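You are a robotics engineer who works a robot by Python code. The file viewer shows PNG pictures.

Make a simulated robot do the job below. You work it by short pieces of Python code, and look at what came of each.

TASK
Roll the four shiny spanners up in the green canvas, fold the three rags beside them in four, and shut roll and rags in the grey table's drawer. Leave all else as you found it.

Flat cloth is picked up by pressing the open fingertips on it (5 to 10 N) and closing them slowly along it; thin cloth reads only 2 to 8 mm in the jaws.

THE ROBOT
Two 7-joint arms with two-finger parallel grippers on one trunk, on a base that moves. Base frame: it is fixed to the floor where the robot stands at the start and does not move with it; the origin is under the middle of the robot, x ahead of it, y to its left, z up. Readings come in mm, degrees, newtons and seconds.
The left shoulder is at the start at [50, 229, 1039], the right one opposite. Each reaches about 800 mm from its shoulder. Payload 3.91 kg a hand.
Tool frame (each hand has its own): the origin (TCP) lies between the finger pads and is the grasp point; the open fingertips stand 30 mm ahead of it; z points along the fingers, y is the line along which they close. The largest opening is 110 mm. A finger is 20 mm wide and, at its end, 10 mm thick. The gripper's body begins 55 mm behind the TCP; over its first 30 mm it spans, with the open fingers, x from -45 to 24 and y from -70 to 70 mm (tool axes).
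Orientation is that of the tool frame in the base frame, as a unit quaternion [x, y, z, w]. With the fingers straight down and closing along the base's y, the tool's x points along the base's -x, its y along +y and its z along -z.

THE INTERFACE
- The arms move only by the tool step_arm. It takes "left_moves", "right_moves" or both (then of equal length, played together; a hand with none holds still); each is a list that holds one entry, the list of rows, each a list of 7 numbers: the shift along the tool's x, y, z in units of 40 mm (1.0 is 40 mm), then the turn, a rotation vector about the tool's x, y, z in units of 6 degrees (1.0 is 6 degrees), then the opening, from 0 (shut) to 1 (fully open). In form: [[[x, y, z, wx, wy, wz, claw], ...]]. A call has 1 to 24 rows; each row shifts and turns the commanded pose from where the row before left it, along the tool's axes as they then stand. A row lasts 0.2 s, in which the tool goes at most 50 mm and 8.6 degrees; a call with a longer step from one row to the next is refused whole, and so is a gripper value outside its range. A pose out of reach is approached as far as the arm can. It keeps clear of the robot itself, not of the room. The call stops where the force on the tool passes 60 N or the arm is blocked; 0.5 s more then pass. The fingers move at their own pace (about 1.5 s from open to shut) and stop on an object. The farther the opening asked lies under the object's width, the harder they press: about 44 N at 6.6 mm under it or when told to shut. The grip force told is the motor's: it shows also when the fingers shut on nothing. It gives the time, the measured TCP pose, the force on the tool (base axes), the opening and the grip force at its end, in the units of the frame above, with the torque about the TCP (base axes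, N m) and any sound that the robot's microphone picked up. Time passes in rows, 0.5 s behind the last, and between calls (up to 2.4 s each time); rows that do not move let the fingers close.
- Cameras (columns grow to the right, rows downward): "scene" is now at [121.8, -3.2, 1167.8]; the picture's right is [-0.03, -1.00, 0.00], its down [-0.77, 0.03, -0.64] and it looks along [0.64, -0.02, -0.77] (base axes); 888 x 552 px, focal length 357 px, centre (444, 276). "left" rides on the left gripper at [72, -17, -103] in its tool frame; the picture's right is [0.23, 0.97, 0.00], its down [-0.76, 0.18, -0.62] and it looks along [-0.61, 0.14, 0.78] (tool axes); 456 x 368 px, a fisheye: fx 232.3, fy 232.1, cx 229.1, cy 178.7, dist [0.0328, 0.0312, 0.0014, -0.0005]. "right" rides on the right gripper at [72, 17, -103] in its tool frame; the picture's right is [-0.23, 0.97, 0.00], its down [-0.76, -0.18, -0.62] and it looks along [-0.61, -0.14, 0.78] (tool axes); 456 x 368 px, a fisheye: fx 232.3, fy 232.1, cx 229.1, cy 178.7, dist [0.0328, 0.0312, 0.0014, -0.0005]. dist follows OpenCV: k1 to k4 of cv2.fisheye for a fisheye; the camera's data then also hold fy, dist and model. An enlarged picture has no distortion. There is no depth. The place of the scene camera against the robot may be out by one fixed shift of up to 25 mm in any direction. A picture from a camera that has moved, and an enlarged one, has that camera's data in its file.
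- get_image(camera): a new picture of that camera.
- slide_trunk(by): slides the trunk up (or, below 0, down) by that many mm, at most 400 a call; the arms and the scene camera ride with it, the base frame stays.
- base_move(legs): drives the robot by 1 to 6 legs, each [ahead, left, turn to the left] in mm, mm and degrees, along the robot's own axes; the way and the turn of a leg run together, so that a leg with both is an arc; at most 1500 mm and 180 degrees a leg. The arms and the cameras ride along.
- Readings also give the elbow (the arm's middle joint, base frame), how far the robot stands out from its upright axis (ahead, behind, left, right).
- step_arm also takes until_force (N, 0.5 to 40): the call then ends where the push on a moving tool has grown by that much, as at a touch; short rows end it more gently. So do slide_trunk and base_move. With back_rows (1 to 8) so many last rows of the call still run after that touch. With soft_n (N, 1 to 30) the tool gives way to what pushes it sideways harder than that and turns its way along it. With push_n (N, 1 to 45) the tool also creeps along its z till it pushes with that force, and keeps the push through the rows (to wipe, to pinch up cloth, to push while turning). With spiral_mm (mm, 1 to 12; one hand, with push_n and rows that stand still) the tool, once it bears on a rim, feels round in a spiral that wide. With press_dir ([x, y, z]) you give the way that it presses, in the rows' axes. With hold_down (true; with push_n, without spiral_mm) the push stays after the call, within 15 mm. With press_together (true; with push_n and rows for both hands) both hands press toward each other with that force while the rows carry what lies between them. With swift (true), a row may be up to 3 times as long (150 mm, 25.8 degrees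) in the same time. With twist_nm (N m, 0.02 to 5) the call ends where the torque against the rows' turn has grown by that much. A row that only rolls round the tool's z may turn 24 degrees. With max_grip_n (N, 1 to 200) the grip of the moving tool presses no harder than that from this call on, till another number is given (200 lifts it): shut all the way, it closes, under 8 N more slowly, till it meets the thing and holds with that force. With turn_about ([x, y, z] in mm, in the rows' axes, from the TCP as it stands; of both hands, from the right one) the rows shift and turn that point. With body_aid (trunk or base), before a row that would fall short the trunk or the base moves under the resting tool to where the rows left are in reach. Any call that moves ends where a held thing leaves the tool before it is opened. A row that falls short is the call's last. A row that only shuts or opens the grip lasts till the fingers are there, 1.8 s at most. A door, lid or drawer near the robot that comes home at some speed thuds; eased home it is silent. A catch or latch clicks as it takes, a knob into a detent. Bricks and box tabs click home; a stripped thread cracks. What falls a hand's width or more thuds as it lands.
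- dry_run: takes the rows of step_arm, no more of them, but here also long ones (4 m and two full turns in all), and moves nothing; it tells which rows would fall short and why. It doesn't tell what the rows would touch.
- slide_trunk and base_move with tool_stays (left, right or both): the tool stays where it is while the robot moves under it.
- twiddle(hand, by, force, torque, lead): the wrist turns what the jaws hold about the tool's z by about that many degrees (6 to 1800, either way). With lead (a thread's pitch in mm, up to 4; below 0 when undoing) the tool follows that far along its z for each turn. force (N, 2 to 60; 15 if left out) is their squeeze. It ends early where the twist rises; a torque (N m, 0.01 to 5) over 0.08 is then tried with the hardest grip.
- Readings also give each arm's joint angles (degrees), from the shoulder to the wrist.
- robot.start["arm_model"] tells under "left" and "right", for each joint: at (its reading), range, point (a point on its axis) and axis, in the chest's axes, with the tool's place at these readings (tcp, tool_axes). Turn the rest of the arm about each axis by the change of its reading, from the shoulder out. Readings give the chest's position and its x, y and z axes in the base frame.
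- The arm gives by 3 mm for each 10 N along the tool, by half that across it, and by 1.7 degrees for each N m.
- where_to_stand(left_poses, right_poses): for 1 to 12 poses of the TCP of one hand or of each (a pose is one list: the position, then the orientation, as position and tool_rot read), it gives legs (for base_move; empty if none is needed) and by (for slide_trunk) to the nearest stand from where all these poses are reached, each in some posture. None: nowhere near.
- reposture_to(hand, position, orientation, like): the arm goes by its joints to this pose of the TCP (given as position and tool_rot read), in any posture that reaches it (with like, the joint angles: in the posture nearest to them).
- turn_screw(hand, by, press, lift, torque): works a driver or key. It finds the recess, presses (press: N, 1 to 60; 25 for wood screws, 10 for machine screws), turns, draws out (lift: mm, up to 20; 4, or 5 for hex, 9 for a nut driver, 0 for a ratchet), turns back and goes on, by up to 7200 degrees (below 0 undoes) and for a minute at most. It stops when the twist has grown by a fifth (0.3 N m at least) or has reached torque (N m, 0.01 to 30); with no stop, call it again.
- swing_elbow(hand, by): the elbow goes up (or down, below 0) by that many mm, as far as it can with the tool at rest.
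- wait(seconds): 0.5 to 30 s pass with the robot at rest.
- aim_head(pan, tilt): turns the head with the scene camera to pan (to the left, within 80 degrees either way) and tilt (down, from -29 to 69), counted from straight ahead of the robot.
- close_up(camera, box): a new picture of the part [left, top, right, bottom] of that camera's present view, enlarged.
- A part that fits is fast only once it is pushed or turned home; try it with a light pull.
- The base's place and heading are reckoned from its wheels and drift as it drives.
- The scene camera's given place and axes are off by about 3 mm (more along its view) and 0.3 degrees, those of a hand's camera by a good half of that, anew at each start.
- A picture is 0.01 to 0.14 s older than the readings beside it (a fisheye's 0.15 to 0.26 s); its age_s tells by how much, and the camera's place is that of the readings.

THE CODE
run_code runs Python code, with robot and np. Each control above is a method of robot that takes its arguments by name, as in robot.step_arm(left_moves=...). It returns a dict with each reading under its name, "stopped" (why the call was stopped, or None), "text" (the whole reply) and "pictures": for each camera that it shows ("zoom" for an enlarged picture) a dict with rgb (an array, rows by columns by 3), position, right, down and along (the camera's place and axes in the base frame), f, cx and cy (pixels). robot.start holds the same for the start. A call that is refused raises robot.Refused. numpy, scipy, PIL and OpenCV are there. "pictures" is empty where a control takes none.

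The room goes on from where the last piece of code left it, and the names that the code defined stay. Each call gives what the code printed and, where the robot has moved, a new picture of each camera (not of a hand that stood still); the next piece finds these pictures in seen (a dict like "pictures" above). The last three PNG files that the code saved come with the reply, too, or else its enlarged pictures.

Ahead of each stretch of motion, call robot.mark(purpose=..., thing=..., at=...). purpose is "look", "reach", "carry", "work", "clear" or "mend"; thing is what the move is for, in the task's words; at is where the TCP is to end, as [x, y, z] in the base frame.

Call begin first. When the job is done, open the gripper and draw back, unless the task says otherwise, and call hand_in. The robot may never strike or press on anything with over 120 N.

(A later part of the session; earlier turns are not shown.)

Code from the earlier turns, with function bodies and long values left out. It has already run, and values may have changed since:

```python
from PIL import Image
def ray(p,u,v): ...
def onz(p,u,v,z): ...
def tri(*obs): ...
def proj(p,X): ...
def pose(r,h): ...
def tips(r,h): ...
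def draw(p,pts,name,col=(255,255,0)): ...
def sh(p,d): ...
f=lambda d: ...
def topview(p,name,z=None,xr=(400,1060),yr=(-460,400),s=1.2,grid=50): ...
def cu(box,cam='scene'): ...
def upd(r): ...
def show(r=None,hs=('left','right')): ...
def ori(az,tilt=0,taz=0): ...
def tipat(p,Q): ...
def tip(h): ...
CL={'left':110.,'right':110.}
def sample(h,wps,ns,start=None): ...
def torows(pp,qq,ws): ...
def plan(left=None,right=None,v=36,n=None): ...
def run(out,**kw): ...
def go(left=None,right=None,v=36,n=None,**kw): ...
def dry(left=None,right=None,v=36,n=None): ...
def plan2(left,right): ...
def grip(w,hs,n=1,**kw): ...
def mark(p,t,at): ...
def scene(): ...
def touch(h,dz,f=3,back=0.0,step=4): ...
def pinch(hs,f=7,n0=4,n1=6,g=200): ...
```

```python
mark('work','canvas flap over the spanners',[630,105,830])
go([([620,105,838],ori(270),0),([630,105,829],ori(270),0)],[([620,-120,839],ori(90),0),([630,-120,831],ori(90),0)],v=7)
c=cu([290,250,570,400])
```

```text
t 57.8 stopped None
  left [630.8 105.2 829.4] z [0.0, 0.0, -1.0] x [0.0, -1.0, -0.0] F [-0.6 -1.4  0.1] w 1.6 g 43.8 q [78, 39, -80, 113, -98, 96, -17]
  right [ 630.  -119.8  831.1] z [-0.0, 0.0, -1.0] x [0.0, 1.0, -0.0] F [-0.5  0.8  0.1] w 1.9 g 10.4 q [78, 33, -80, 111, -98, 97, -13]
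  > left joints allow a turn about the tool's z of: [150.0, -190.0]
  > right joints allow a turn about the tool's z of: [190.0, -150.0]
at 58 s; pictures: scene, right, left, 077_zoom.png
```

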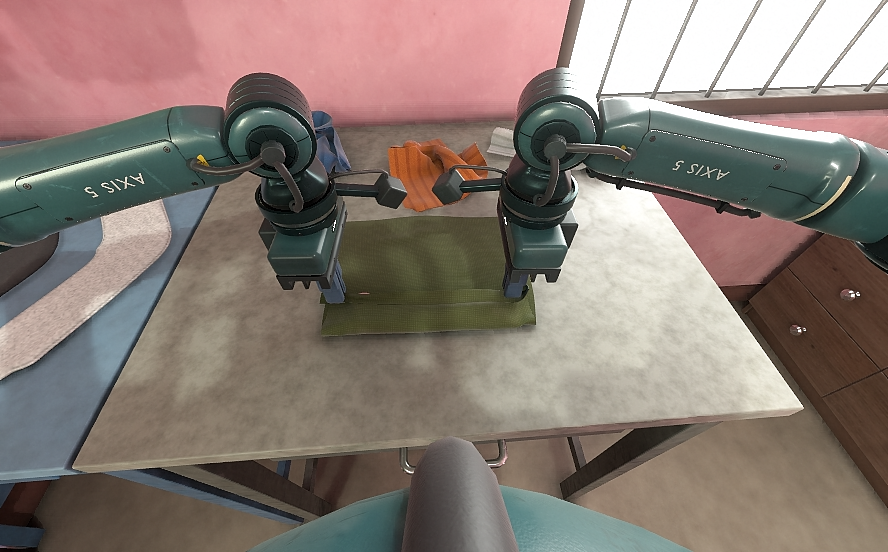

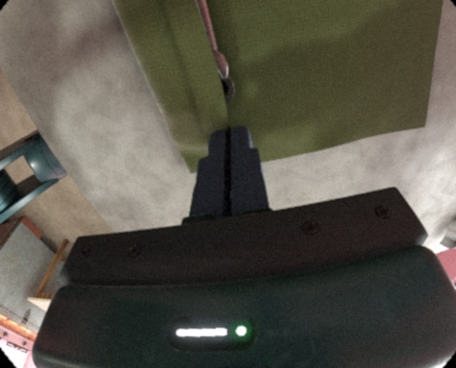

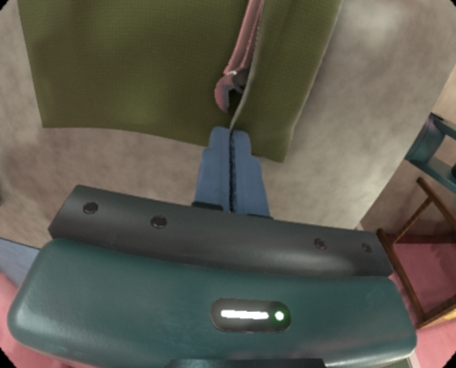

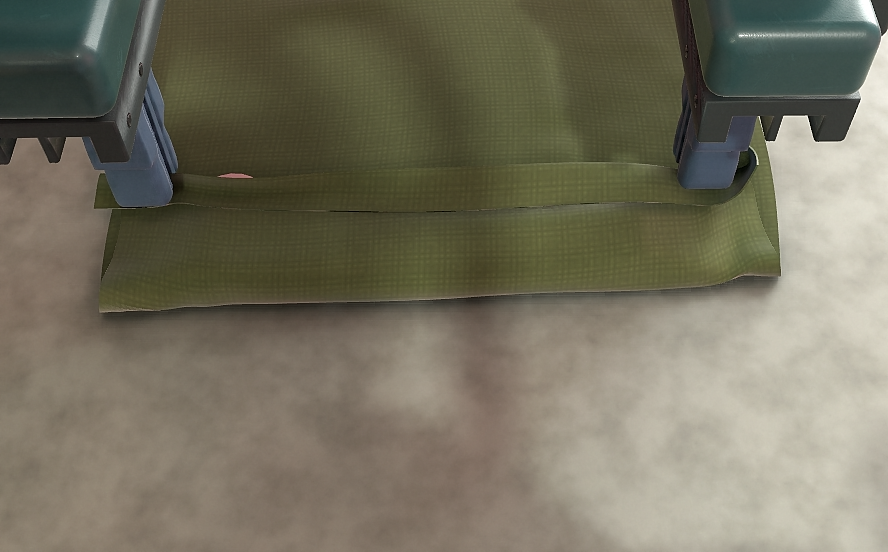

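```python
mark('clear','canvas flap',[660,108,865])
go(left=[([631,105,830],ori(270),16),([634,106,848],ori(270),20),([665,108,862],ori(270),28)],n=[3,2,2])
c=cu([290,250,570,400])
```

```text
t 59.9 stopped None
  left [664.3 108.5 862.4] z [-0.0, -0.0, -1.0] x [0.0, -1.0, 0.0] F [-0.2 -0.1 -0.2] w 27.6 g 0.1 q [82, 37, -77, 106, -94, 99, -22]
  > left joints allow a turn about the tool's z of: [150.0, -190.0]
at 60 s; pictures: scene, left, 080_zoom.png
```

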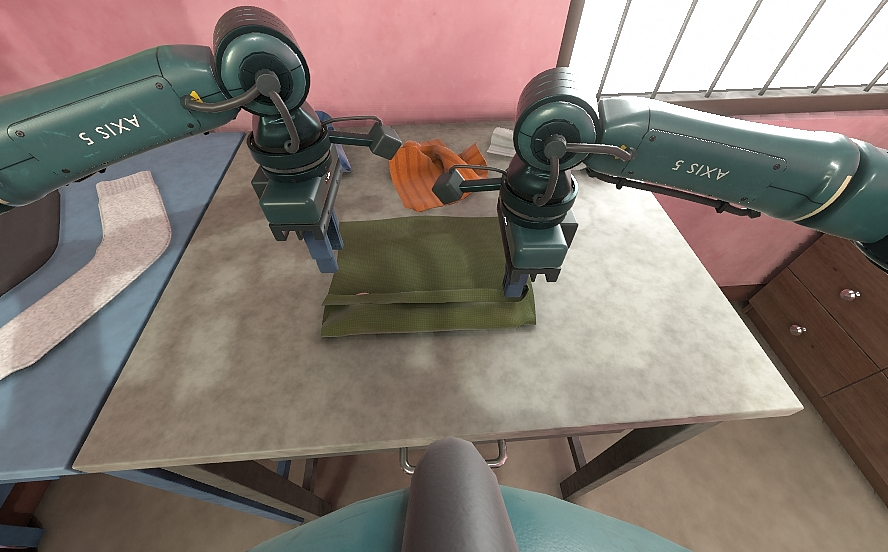

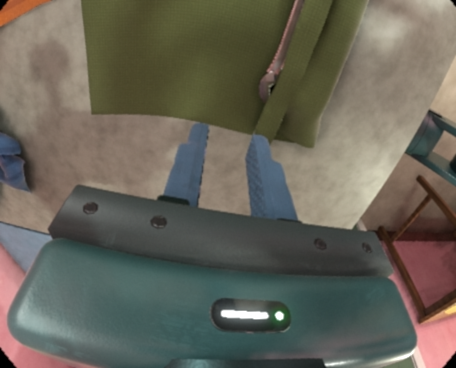

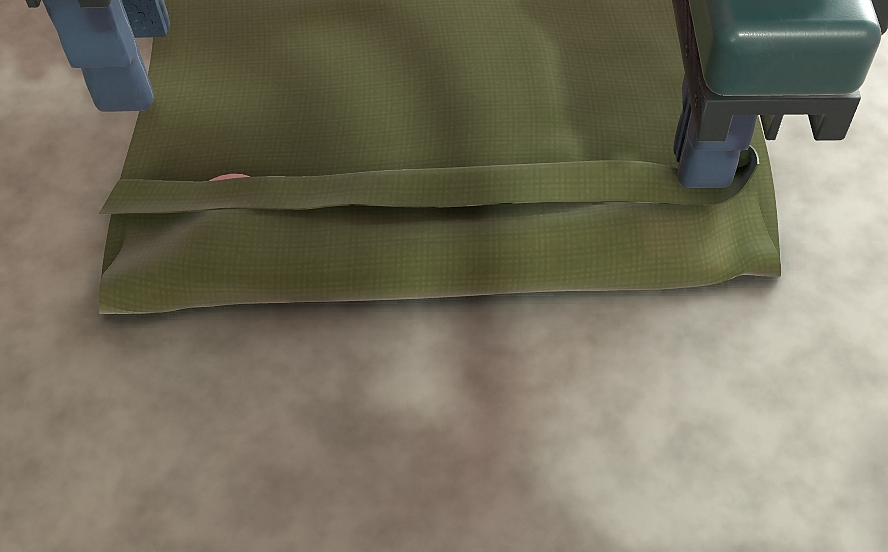

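```python
L5=seen['left'];R5=robot.get_image(camera='right')['pictures']['right']
cl=[onz(L5,*uv,781) for uv in[(91,113),(89,70),(84,10)]];cr=[onz(R5,*uv,783) for uv in[(425,127),(433,70),(441,10)]]
print(cl,cr)
mark('reach','canvas far edge',[772,106,824])
wl=[([680,108,860],ori(270),28),([705,108,858],ori(270),28),([750,107,845],ori(270),28),([772,106,824],ori(270),28)]
wr=[([630,-120,832],ori(90),16),([634,-120,852],ori(90),20),([730,-118,850],ori(90),28),([772,-117,826],ori(90),28)]
dry(wl,wr)
go(wl,wr,n=[3,2,3,3])
c=cu([290,200,570,380])
```

```text
[array([788.9, 132.7, 781. ]), array([788.8,  92. , 781. ]), array([793.7,  43. , 781. ])] [array([ 798.6, -148.1,  783. ]), array([795.4, -97.6, 783. ]), array([797. , -53.4, 783. ])]
7 rows: every row is in reach
t 62.5 stopped None
  left [772.5 105.1 822.9] z [-0.0, 0.0, -1.0] x [-0.0, -1.0, -0.0] F [-0.1 -0.5 -0.1] w 27.6 g 0.1 q [81, 25, -80, 75, -99, 94, -41]
  right [ 772.  -117.2  825.5] z [-0.0, 0.01, -1.0] x [-0.01, 1.0, 0.01] F [-0.1 -0.1 -0.1] w 27.9 g 0.1 q [82, 20, -80, 73, -99, 94, -39]
  > left joints allow a turn about the tool's z of: [130.0, -210.0]
  > right joints allow a turn about the tool's z of: [210.0, -130.0]
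at 63 s; pictures: scene, right, left, 085_zoom.png
```

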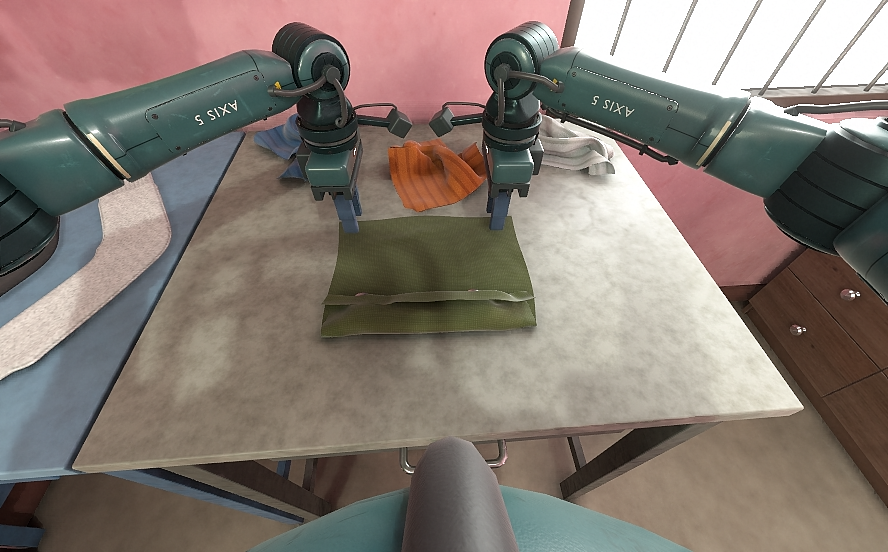

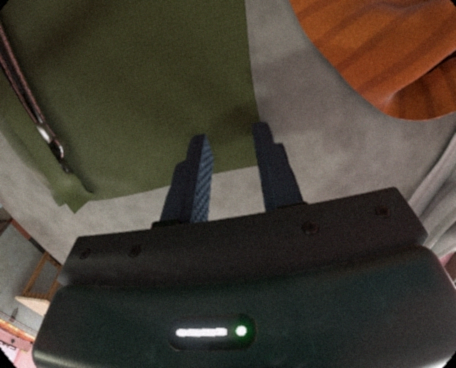

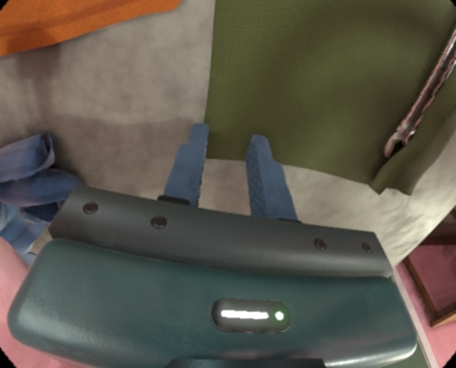

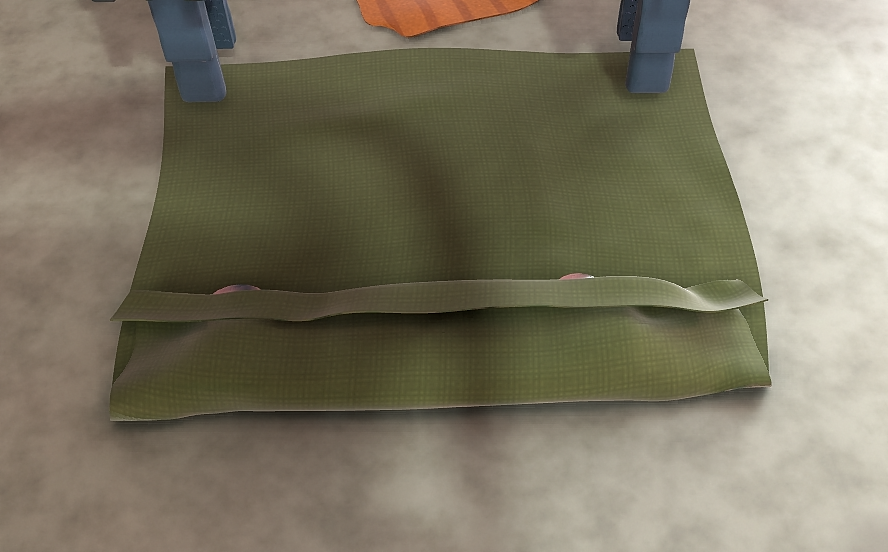

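```python
L5=seen['left'];R5=seen['right']
el=[onz(L5,*uv,780) for uv in[(205,120),(209,80)]];er=[onz(R5,*uv,783) for uv in[(258,115),(252,80)]];print(el,er)
xl=el[0][0]-18;xr=er[0][0]-18
mark('reach','canvas far edge',[xl,106,810])
go([([xl,106,812],ori(270),28)],[([xr,-119,814.5],ori(90),28)],v=6)
def pinch(hs,f=7,n0=2,g=200,seq=(0.7,0.4,0.0)):
    out={}
    for h in hs:
        w=CL[h];ws=[w]*n0+[w*s for s in seq]
        out[h]=[[0,0,0,0,0,0,float(x/110)] for x in ws]
    r=run(out,push_n=f,max_grip_n=g);show(r,hs);return r
pinch(['left','right'])
a=cu([170,80,290,190],'left');b=cu([170,80,290,190],'right')
```

```text
[array([789.9, 100.1, 780. ]), array([792.5,  72.1, 780. ])] [array([ 794.2, -108.7,  783. ]), array([794.6, -84.1, 783. ])]
t 63.4 stopped None
  left [772.3 106.3 812.6] z [0.0, 0.0, -1.0] x [0.0, -1.0, 0.0] F [ 0.  -0.3  0. ] w 27.6 g 0.2 q [80, 25, -80, 75, -100, 93, -41]
  right [ 776.6 -118.6  814.3] z [-0.0, -0.01, -1.0] x [0.0, 1.0, -0.01] F [-0.1  0.1  0. ] w 27.9 g 0.2 q [81, 19, -81, 71, -100, 93, -39]
  > left joints allow a turn about the tool's z of: [130.0, -220.0]
  > right joints allow a turn about the tool's z of: [210.0, -130.0]
t 72.7 stopped None
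  left [771.8 105.8 810.1] z [0.01, -0.0, -1.0] x [-0.0, -1.0, 0.0] F [-1.4 -0.3  8.1] w 1.9 g 11.0 q [80, 25, -81, 75, -100, 92, -41]
  right [ 775.9 -117.8  814.1] z [0.01, -0.0, -1.0] x [0.0, 1.0, -0.0] F [ 0.  -0.5  7. ] w 1.9 g 25.7 q [81, 20, -81, 71, -100, 92, -39]
  > left joints allow a turn about the tool's z of: [130.0, -220.0]
  > right joints allow a turn about the tool's z of: [210.0, -130.0]
at 73 s; pictures: scene, right, left, 089_zoom.png, 090_zoom.png
```

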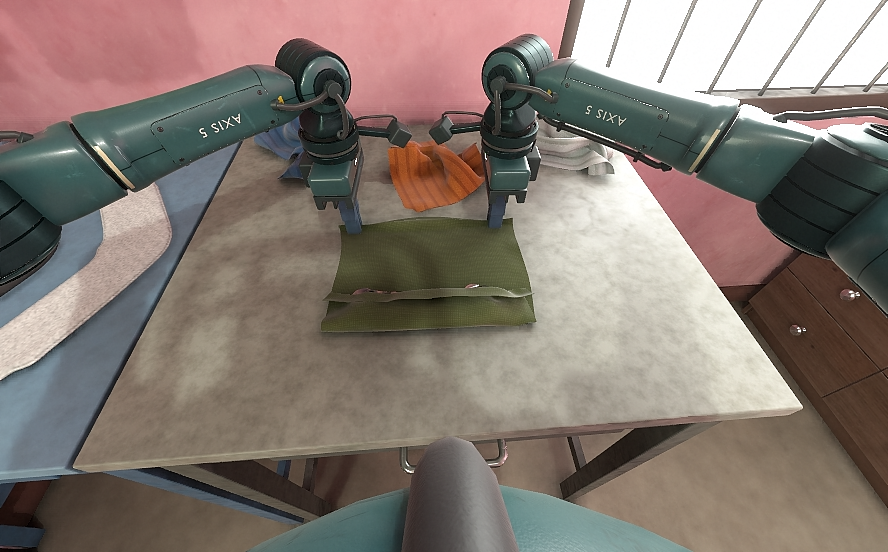

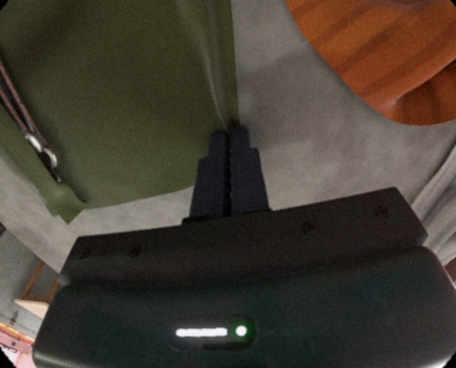

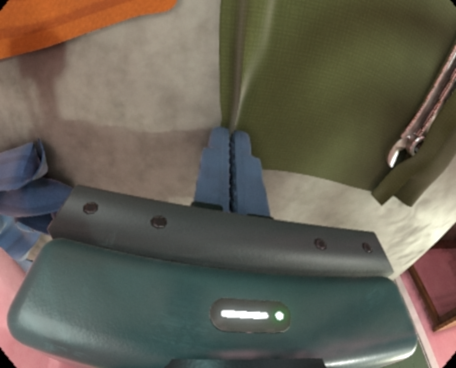

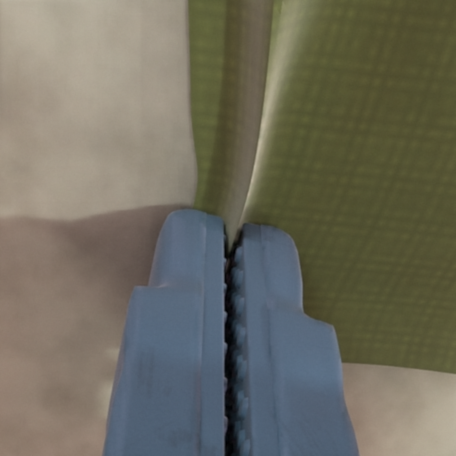

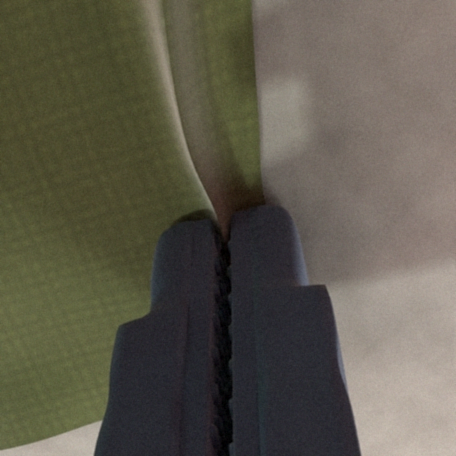

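```python
mark('work','canvas round the spanners',[560,106,866])
path=[(764,36),(724,92),(660,116),(602,102),(562,58)]
wl=[([x,106,809.5+h],ori(270),0) for x,h in path];wr=[([x+2,-118,812+h],ori(90),0) for x,h in path]
dry(wl,wr,v=20)
go(wl,wr,v=20)
c=cu([290,250,570,430])
```

```text
16 rows: every row is in reach
t 76.3 stopped None
  left [562.2 106.6 864.8] z [-0.0, -0.0, -1.0] x [0.0, -1.0, 0.0] F [ 0.1 -3.4  0.1] w 1.9 g 10.6 q [88, 43, -84, 128, -89, 94, -5]
  right [ 564.  -118.1  867.5] z [-0.0, 0.0, -1.0] x [-0.0, 1.0, 0.0] F [-0.1  3.4 -0.1] w 1.6 g 25.7 q [88, 36, -84, 125, -88, 95, -1]
  > left joints allow a turn about the tool's z of: [160.0, -170.0]
  > right joints allow a turn about the tool's z of: [170.0, -170.0]
at 77 s; pictures: scene, right, left, 094_zoom.png
```

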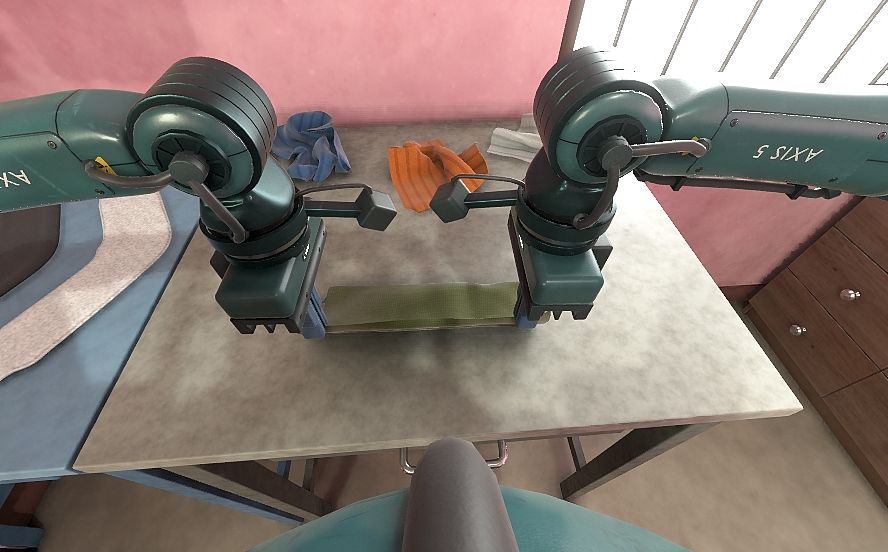

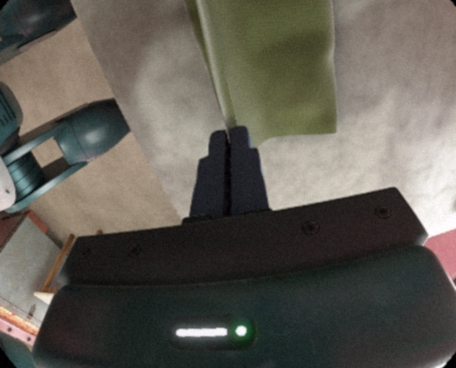

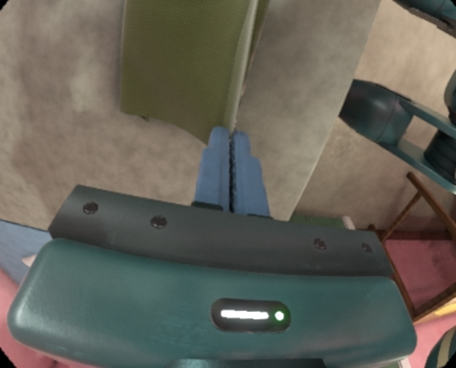

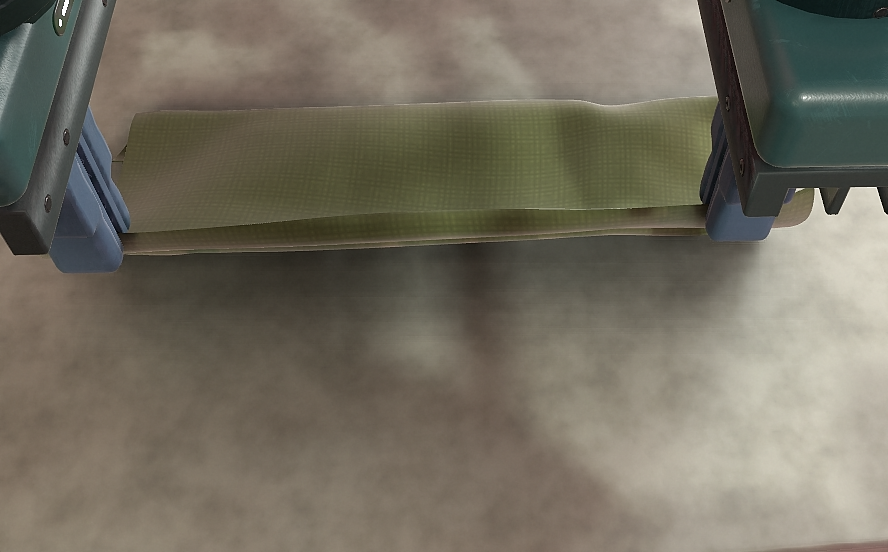

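```python
mark('work','canvas round the spanners',[540,104,818])
path=[(544,32),(540,8)]
wl=[([x,104,809.5+h],ori(270),0) for x,h in path];wr=[([x+2,-117,812+h],ori(90),0) for x,h in path]
go(wl,wr,v=12)
c=cu([290,270,570,430])
```

```text
t 79.6 stopped None
  left [540.2 104.3 816.8] z [-0.01, 0.0, -1.0] x [0.0, -1.0, 0.0] F [ 0.4 -0.7 -0.1] w 1.9 g 11.0 q [82, 43, -89, 132, -97, 91, -2]
  right [ 543.  -117.5  819.6] z [-0.01, -0.0, -1.0] x [-0.0, 1.0, -0.0] F [0.2 0.4 0.1] w 1.6 g 26.1 q [82, 36, -89, 128, -96, 91, 2]
  > left joints allow a turn about the tool's z of: [170.0, -170.0]
  > right joints allow a turn about the tool's z of: [170.0, -170.0]
at 80 s; pictures: scene, right, left, 097_zoom.png
```

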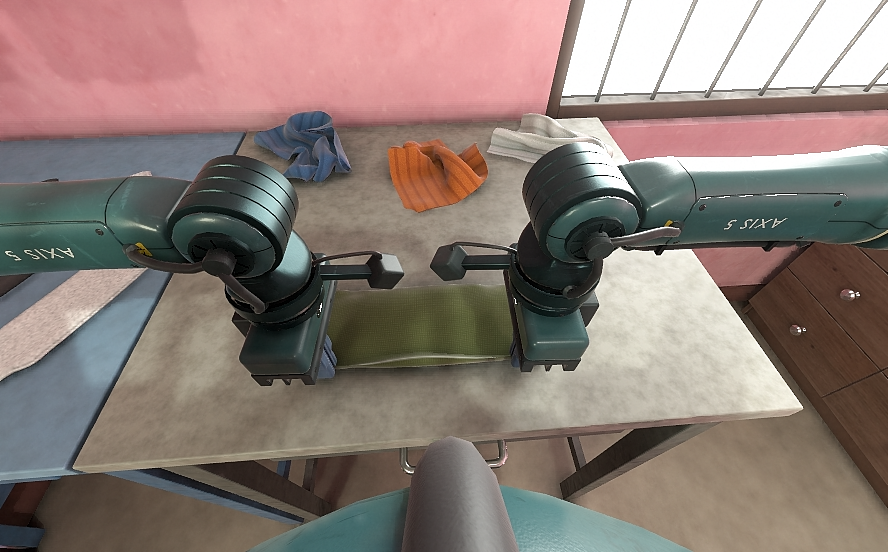

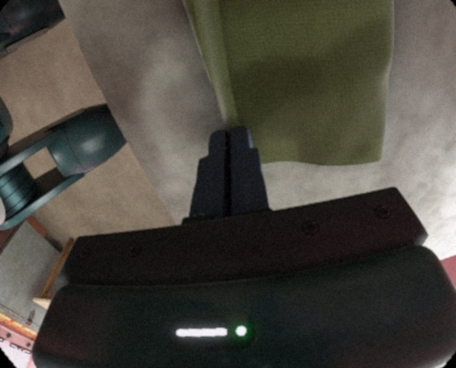

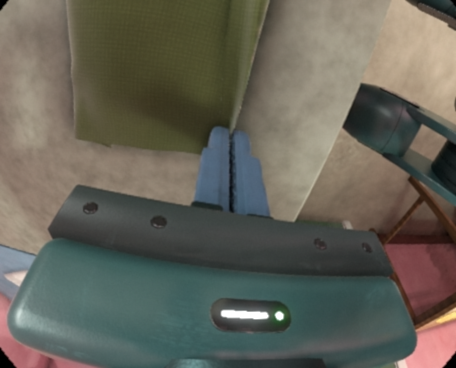

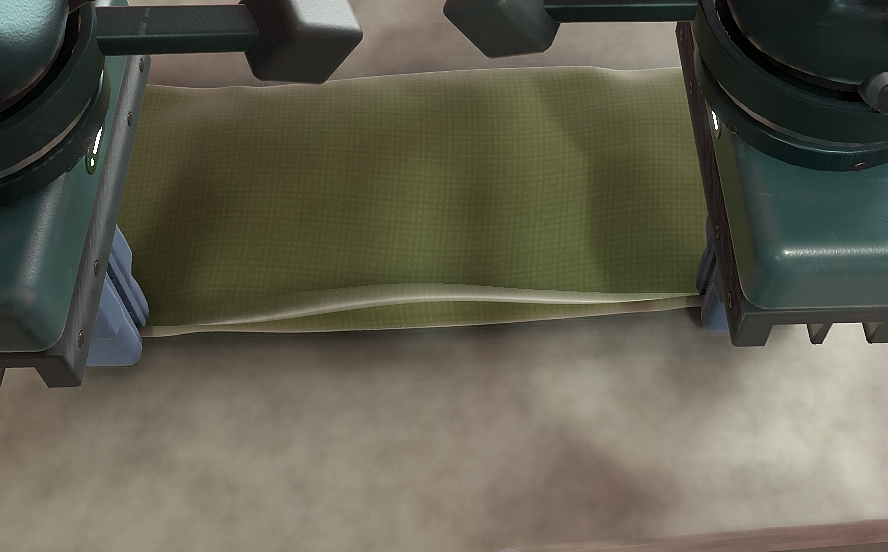

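```python
mark('reach','canvas roll (after letting go of its edge)',[612,-10,862])
wl=[([540,104,818],ori(270),16),([536,108,845],ori(270),20),([570,200,875],ori(270),28),([590,240,880],ori(270),28)]
wr=[([543,-117.5,821],ori(90),16),([539,-117,848],ori(90),20),([590,-50,866],ori(90),90),([612,-10,860],ori(90),90)]
dry(wl,wr)
go(wl,wr,n=[3,2,3,2])
c=cu([290,260,570,420])
```

```text
7 rows: every row is in reach
t 82.1 stopped None
  left [590.  240.2 880.2] z [0.0, 0.0, -1.0] x [0.0, -1.0, 0.0] F [-0.5 -0.3 -0.7] w 27.9 g 0.1 q [88, 67, -81, 125, -87, 96, -32]
  right [612.2 -10.8 860.4] z [0.0, -0.0, -1.0] x [0.0, 1.0, -0.0] F [ 0.1 -0.3  0.1] w 89.6 g 0.1 q [89, 14, -86, 102, -91, 94, -2]
  > left joints allow a turn about the tool's z of: [140.0, -200.0]
  > right joints allow a turn about the tool's z of: [170.0, -170.0]
at 82 s; pictures: scene, right, left, 101_zoom.png
```

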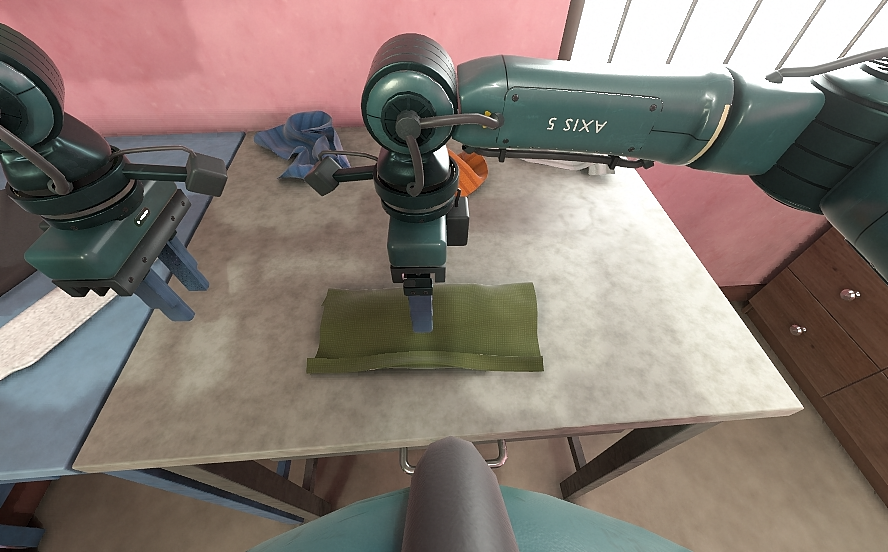

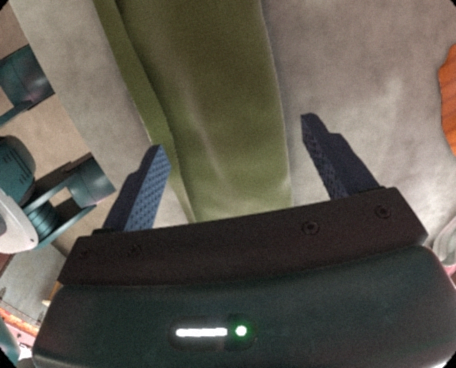

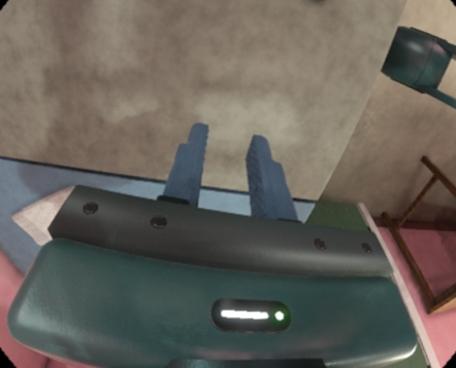

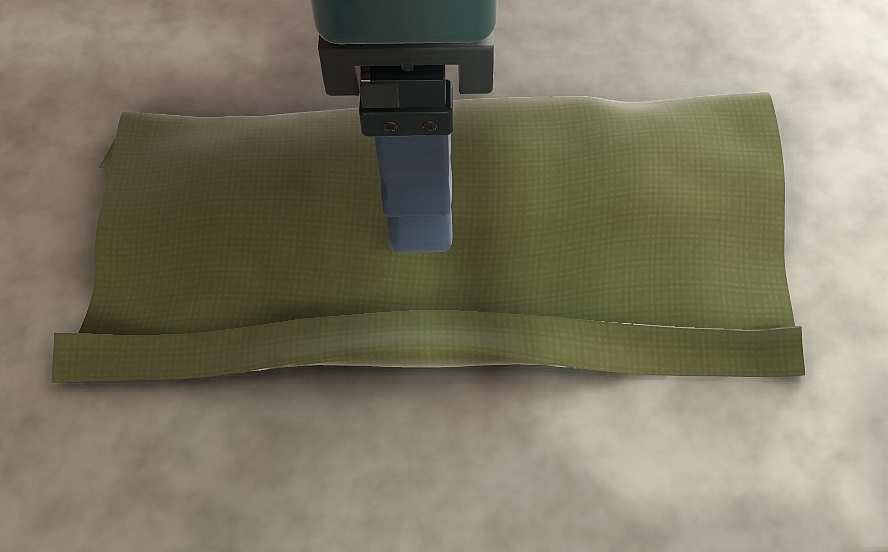

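```python
R6=seen['right'];zr6=cu([70,0,330,230],'right')
Image.fromarray(zr6['rgb']).resize((912,912),Image.BICUBIC).save('a.png')
for z in (785,795,805):
    print(z,'lip edge',onz(c,430,310,z),'lip fold',onz(c,430,366,z),'far',onz(c,480,100,z),'| R lip',onz(R6,152,85,z),'R fold',onz(R6,130,95,z),'R far',onz(R6,277,85,z))
```

```text
785 lip edge [556.   -7.4 785. ] lip fold [533.9  -7.4 785. ] far [653.9 -28.7 785. ] | R lip [559.6  29.3 785. ] R fold [538.2  27.4 785. ] R far [654.9   5.1 785. ]
795 lip edge [550.7  -7.8 795. ] lip fold [529.2  -7.8 795. ] far [646.  -28.5 795. ] | R lip [563.5  31.2 795. ] R fold [543.3  29.3 795. ] R far [653.5   8.3 795. ]
805 lip edge [545.4  -8.2 805. ] lip fold [524.5  -8.2 805. ] far [638.2 -28.4 805. ] | R lip [567.4  33.  805. ] R fold [548.4  31.2 805. ] R far [652.1  11.4 805. ]
at 82 s; pictures: a.png
```

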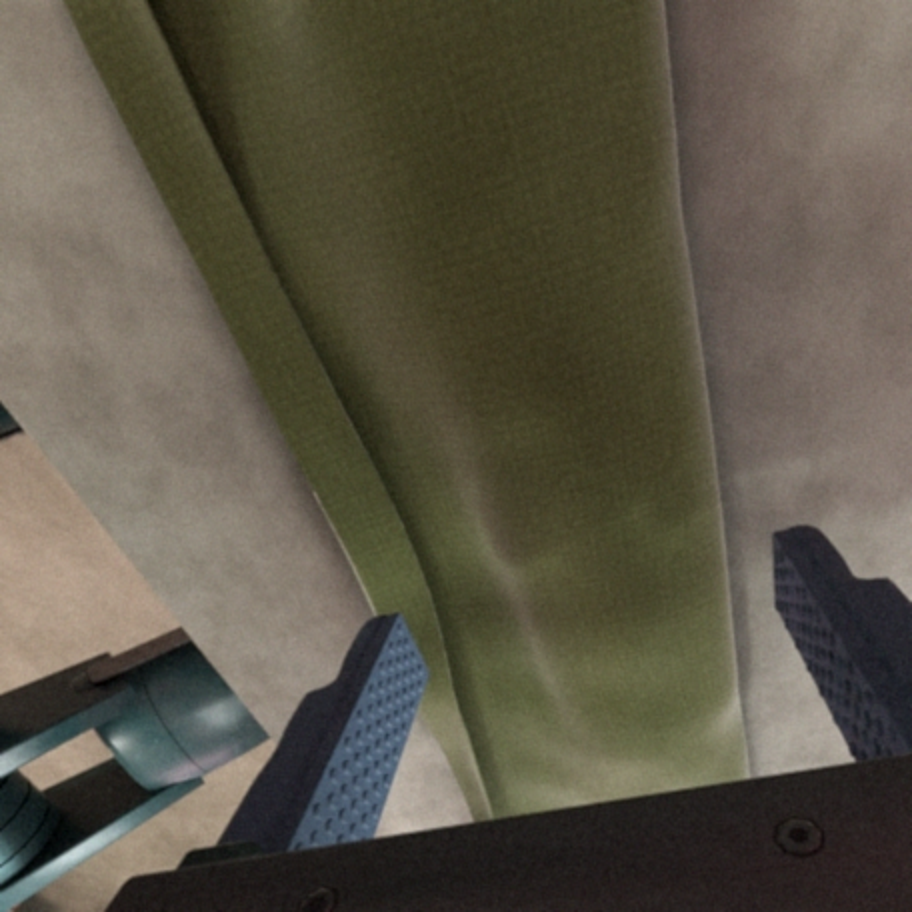

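```python
mark('reach','canvas roll',[622,-10,813])
go(right=[([621,-10,840],ori(90),84),([622,-10,822],ori(90),84)],v=12)
touch('right',14,f=3,step=2.5)
c=cu([290,260,570,420])
```

```text
t 83.3 stopped None
  right [622.2  -9.7 821.1] z [0.0, 0.0, -1.0] x [0.0, 1.0, 0.0] F [ 0.1 -0.2  0. ] w 83.7 g 0.1 q [85, 14, -89, 100, -95, 90, -4]
  > right joints allow a turn about the tool's z of: [180.0, -160.0]
t 85.0 stopped stopped in row 6 (right hand): the force on the tool changed by as much as was asked; the commanded pose now lies on the row's line, as far along as the tool got
  right [622.2 -10.  811.4] z [0.0, 0.0, -1.0] x [0.0, 1.0, 0.0] F [ 0.2 -0.1  0.7] w 83.7 g 0.0 q [84, 14, -90, 100, -96, 89, -4]
  > right joints allow a turn about the tool's z of: [180.0, -160.0]
  > stopped in row 6 (right hand): the force on the tool changed by as much as was asked; the commanded pose now lies on the row's line, as far along as the tool got
at 85 s; pictures: scene, right, 106_zoom.png
```

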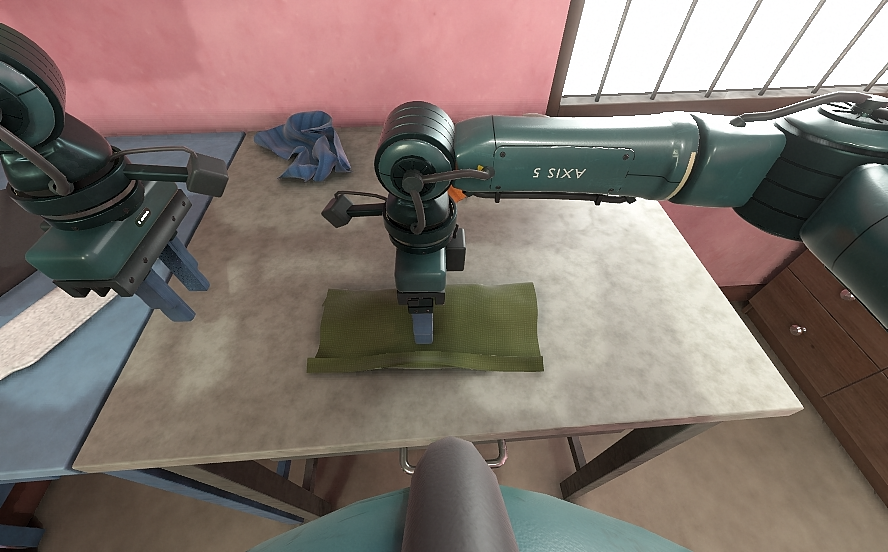

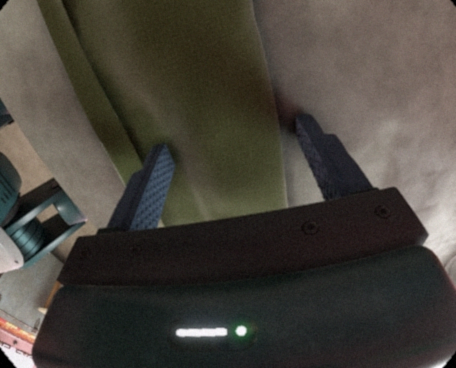

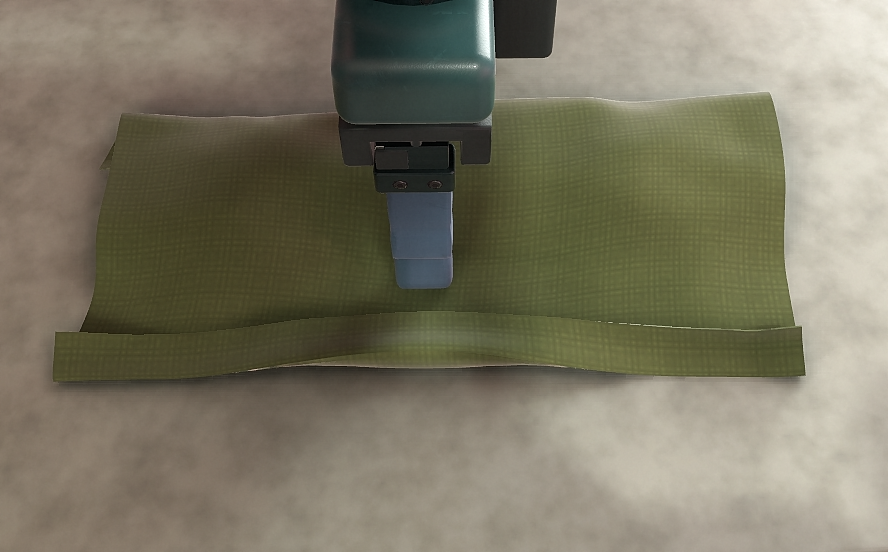

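```python
mark('work','canvas roll',[622,-10,812])
r=run({'right':[[0,0,-0.7/40,0,0,0,70/110],[0,0,0,0,0,0,0.0]]},max_grip_n=18);show(r,['right'])
c=cu([290,260,570,420])
```

```text
t 87.8 stopped None
  right [621.7 -10.  811.6] z [-0.0, 0.0, -1.0] x [0.0, 1.0, 0.0] F [ 0.1 -0.2  0.1] w 45.0 g 15.7 q [84, 14, -90, 100, -96, 89, -4]
  > right joints allow a turn about the tool's z of: [180.0, -160.0]
at 88 s; pictures: scene, right, 109_zoom.png
```

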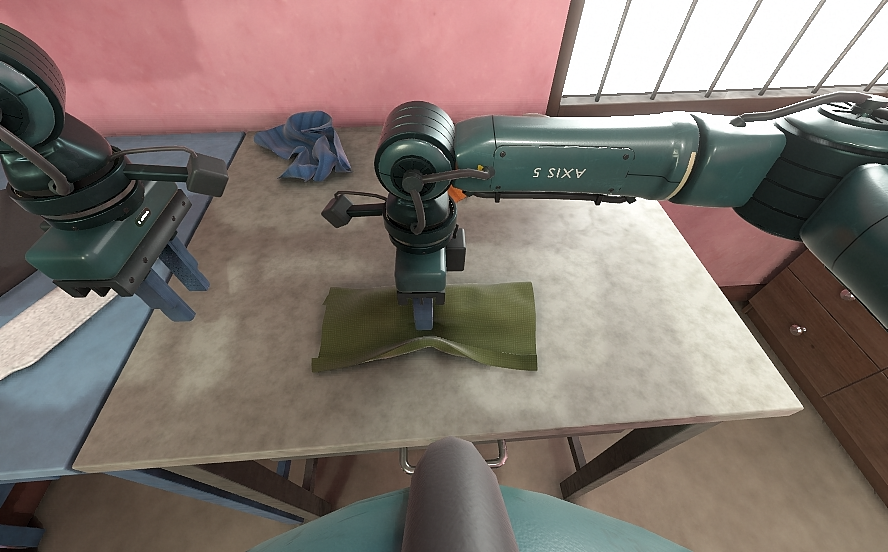

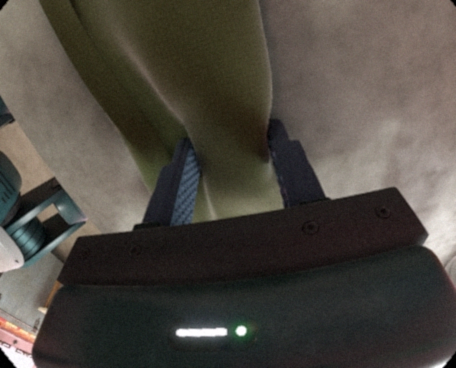

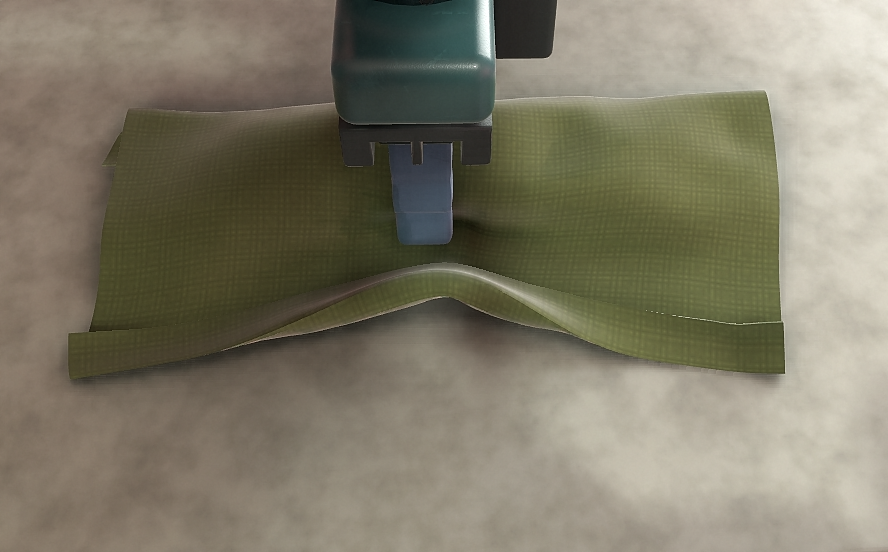

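```python
def W(p,Q,w=None): return (tipat(p,Q),Q,w)
wr=[W([630,-10,815],ori(90,5)),W([680,-10,850],ori(90,40)),W([735,-10,862],ori(90,75))]
dry(right=wr,v=15)
mark('work','canvas roll',wr[-1][0])
go(right=wr,v=15)
c=cu([290,150,570,350])
```

```text
13 rows: every row is in reach
t 89.5 stopped stopped in row 6 (right hand): the held thing left the tool; the commanded pose is now the measured one
  right [641.6  -9.6 864.7] z [0.39, 0.0, -0.92] x [-0.0, 1.0, 0.0] F [-0.5  0.2 -0.4] w 25.4 g 0.1 q [92, 14, -92, 111, -111, 90, 7]
  > right joints allow a turn about the tool's z of: [180.0, -180.0]
  > stopped in row 6 (right hand): the held thing left the tool; the commanded pose is now the measured one
at 90 s; pictures: scene, right, 113_zoom.png
```

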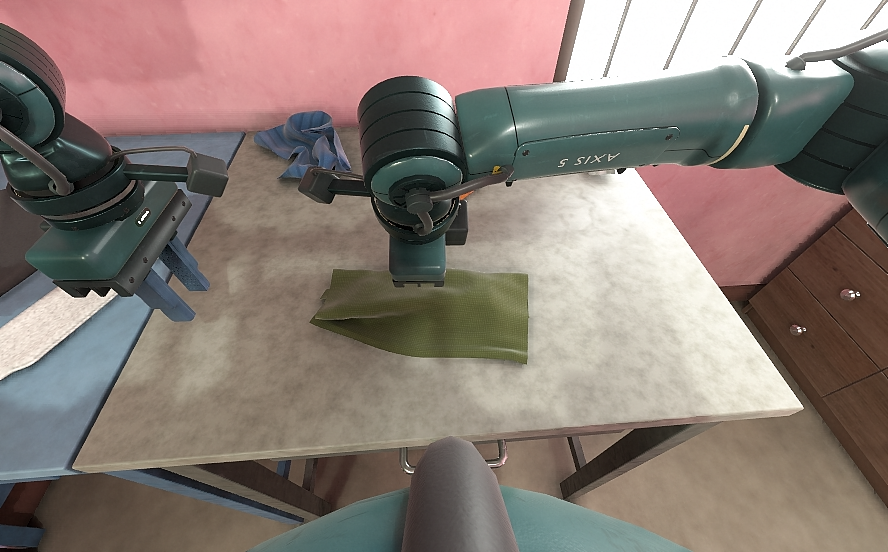

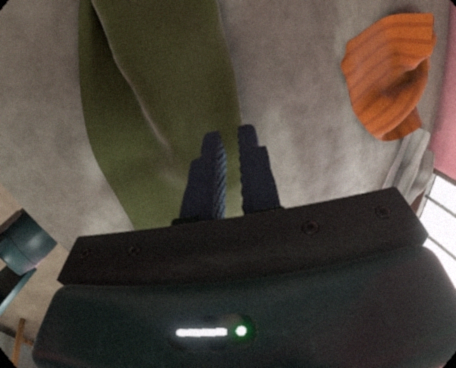

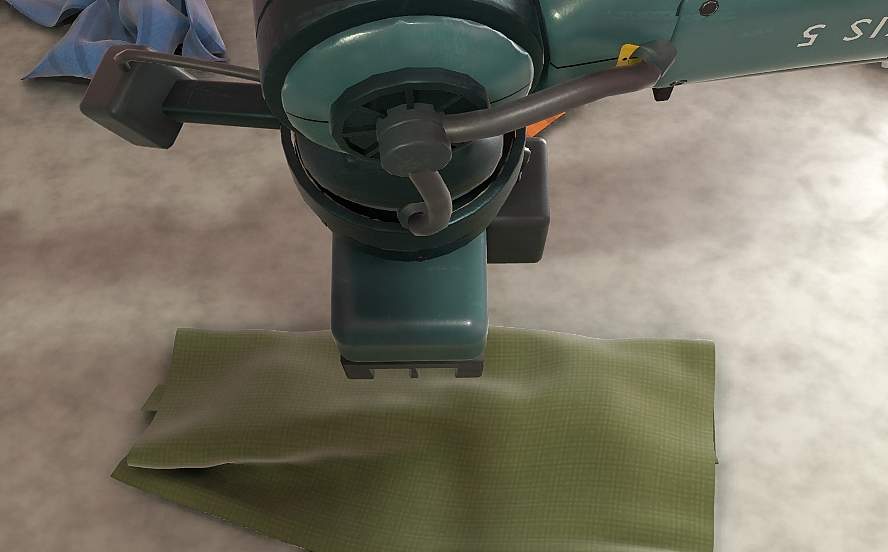

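```python
c=cu([295,250,555,385])
Image.fromarray(c['rgb']).save('a.png')
zr6=cu([60,0,300,230],'right')
Image.fromarray(zr6['rgb']).resize((912,912),Image.BICUBIC).save('b.png')
topview([scene(),c],'top.png',z=790,xr=(480,760),yr=(-200,200),s=2.4,grid=20)
```

```text
at 90 s; pictures: a.png, b.png, top.png
```

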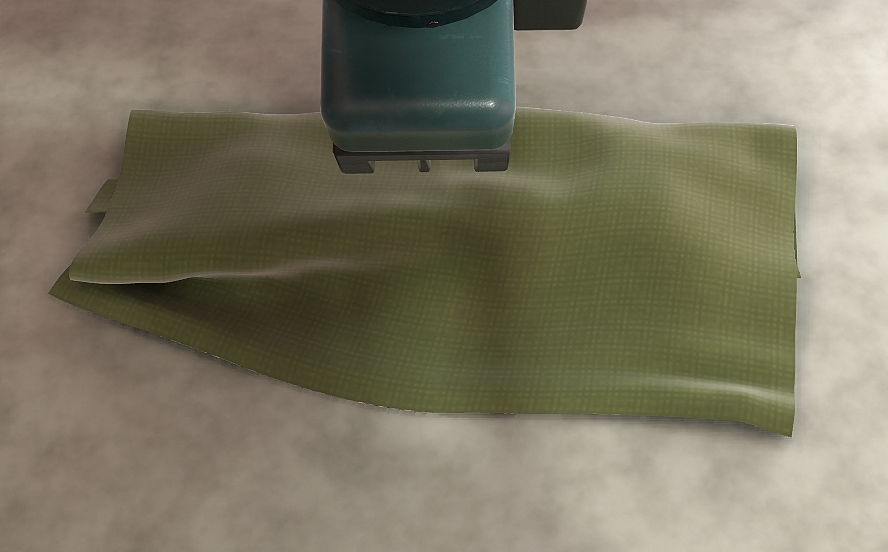

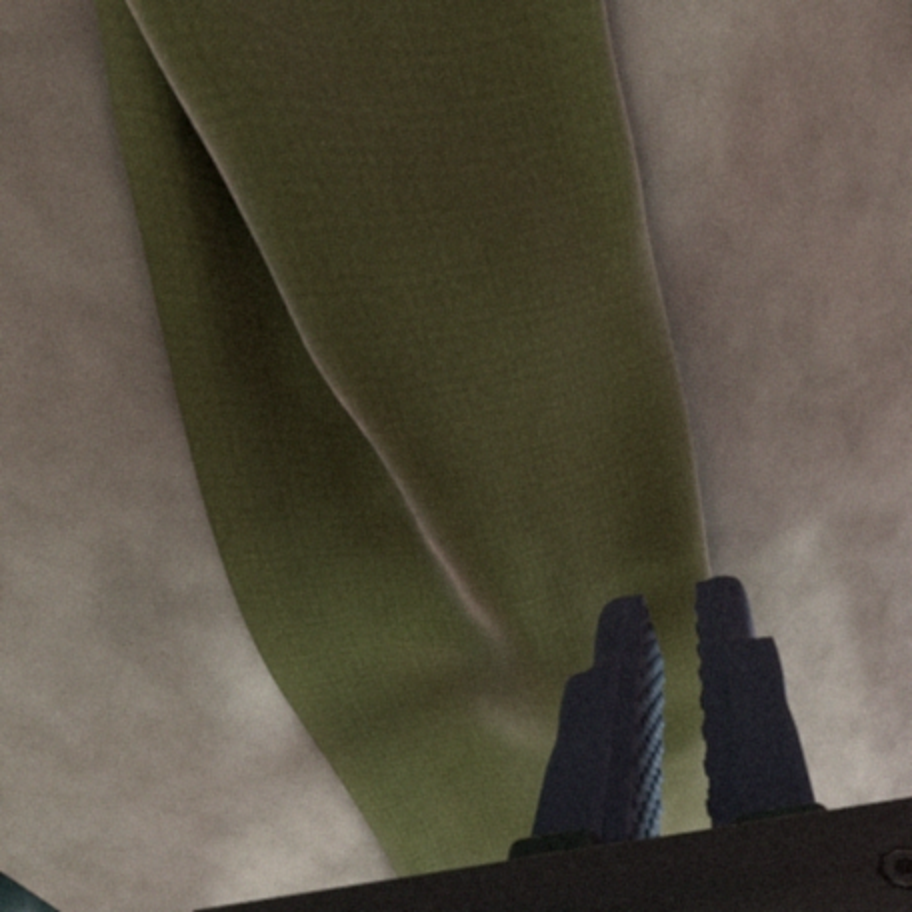

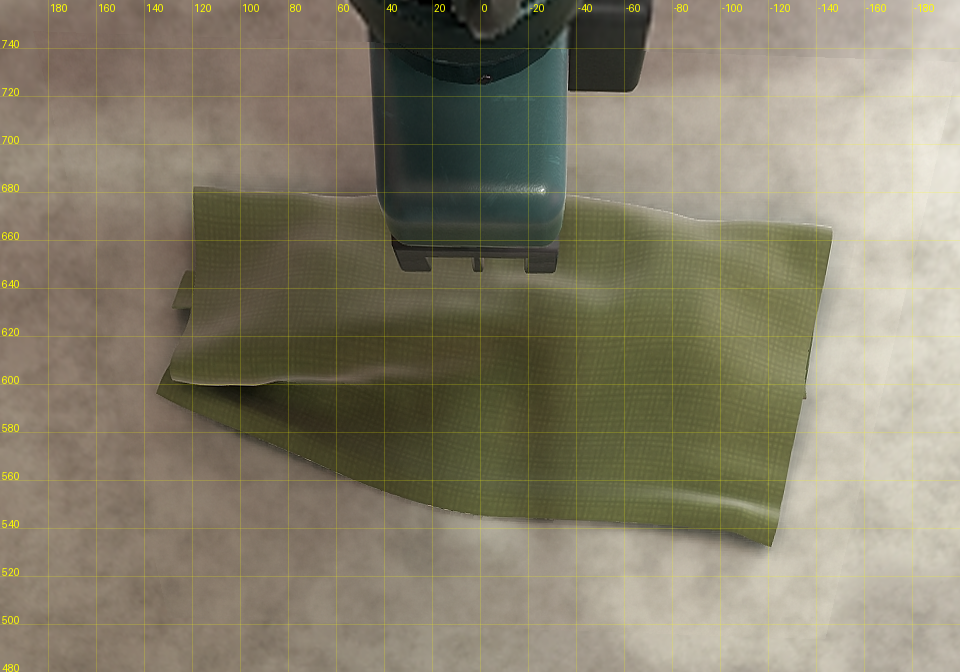

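```python
wl=[([588,150,865],ori(270),0),([587,92,840],ori(270),0)]
wr=[([638,-90,870],ori(90,8),88),([636,-135,850],ori(87),88)]
dry(wl,wr)
mark('mend','canvas tail',[587,92,840])
go(wl,wr,v=28)
zl6=cu([100,0,360,200],'left');zr6=cu([100,0,360,200],'right')
topview([seen['left'],zl6],'a.png',z=783,xr=(520,720),yr=(-20,180),s=4,grid=20)
topview([seen['right'],zr6],'b.png',z=790,xr=(520,720),yr=(-200,0),s=4,grid=20)
```

```text
5 rows: every row is in reach
t 92.5 stopped None
  left [586.9  92.3 840.3] z [0.0, 0.0, -1.0] x [0.0, -1.0, 0.0] F [ 0.1 -0.6 -0.3] w 0.0 g 33.4 q [85, 40, -86, 122, -93, 93, -8]
  right [ 636.1 -135.1  849.5] z [0.0, 0.0, -1.0] x [0.05, 1.0, 0.0] F [ 0.1 -0.2  0.1] w 88.3 g 0.1 q [88, 36, -87, 111, -91, 92, -12]
  > left joints allow a turn about the tool's z of: [160.0, -180.0]
  > right joints allow a turn about the tool's z of: [180.0, -160.0]
at 93 s; pictures: scene, right, left, a.png, b.png
```

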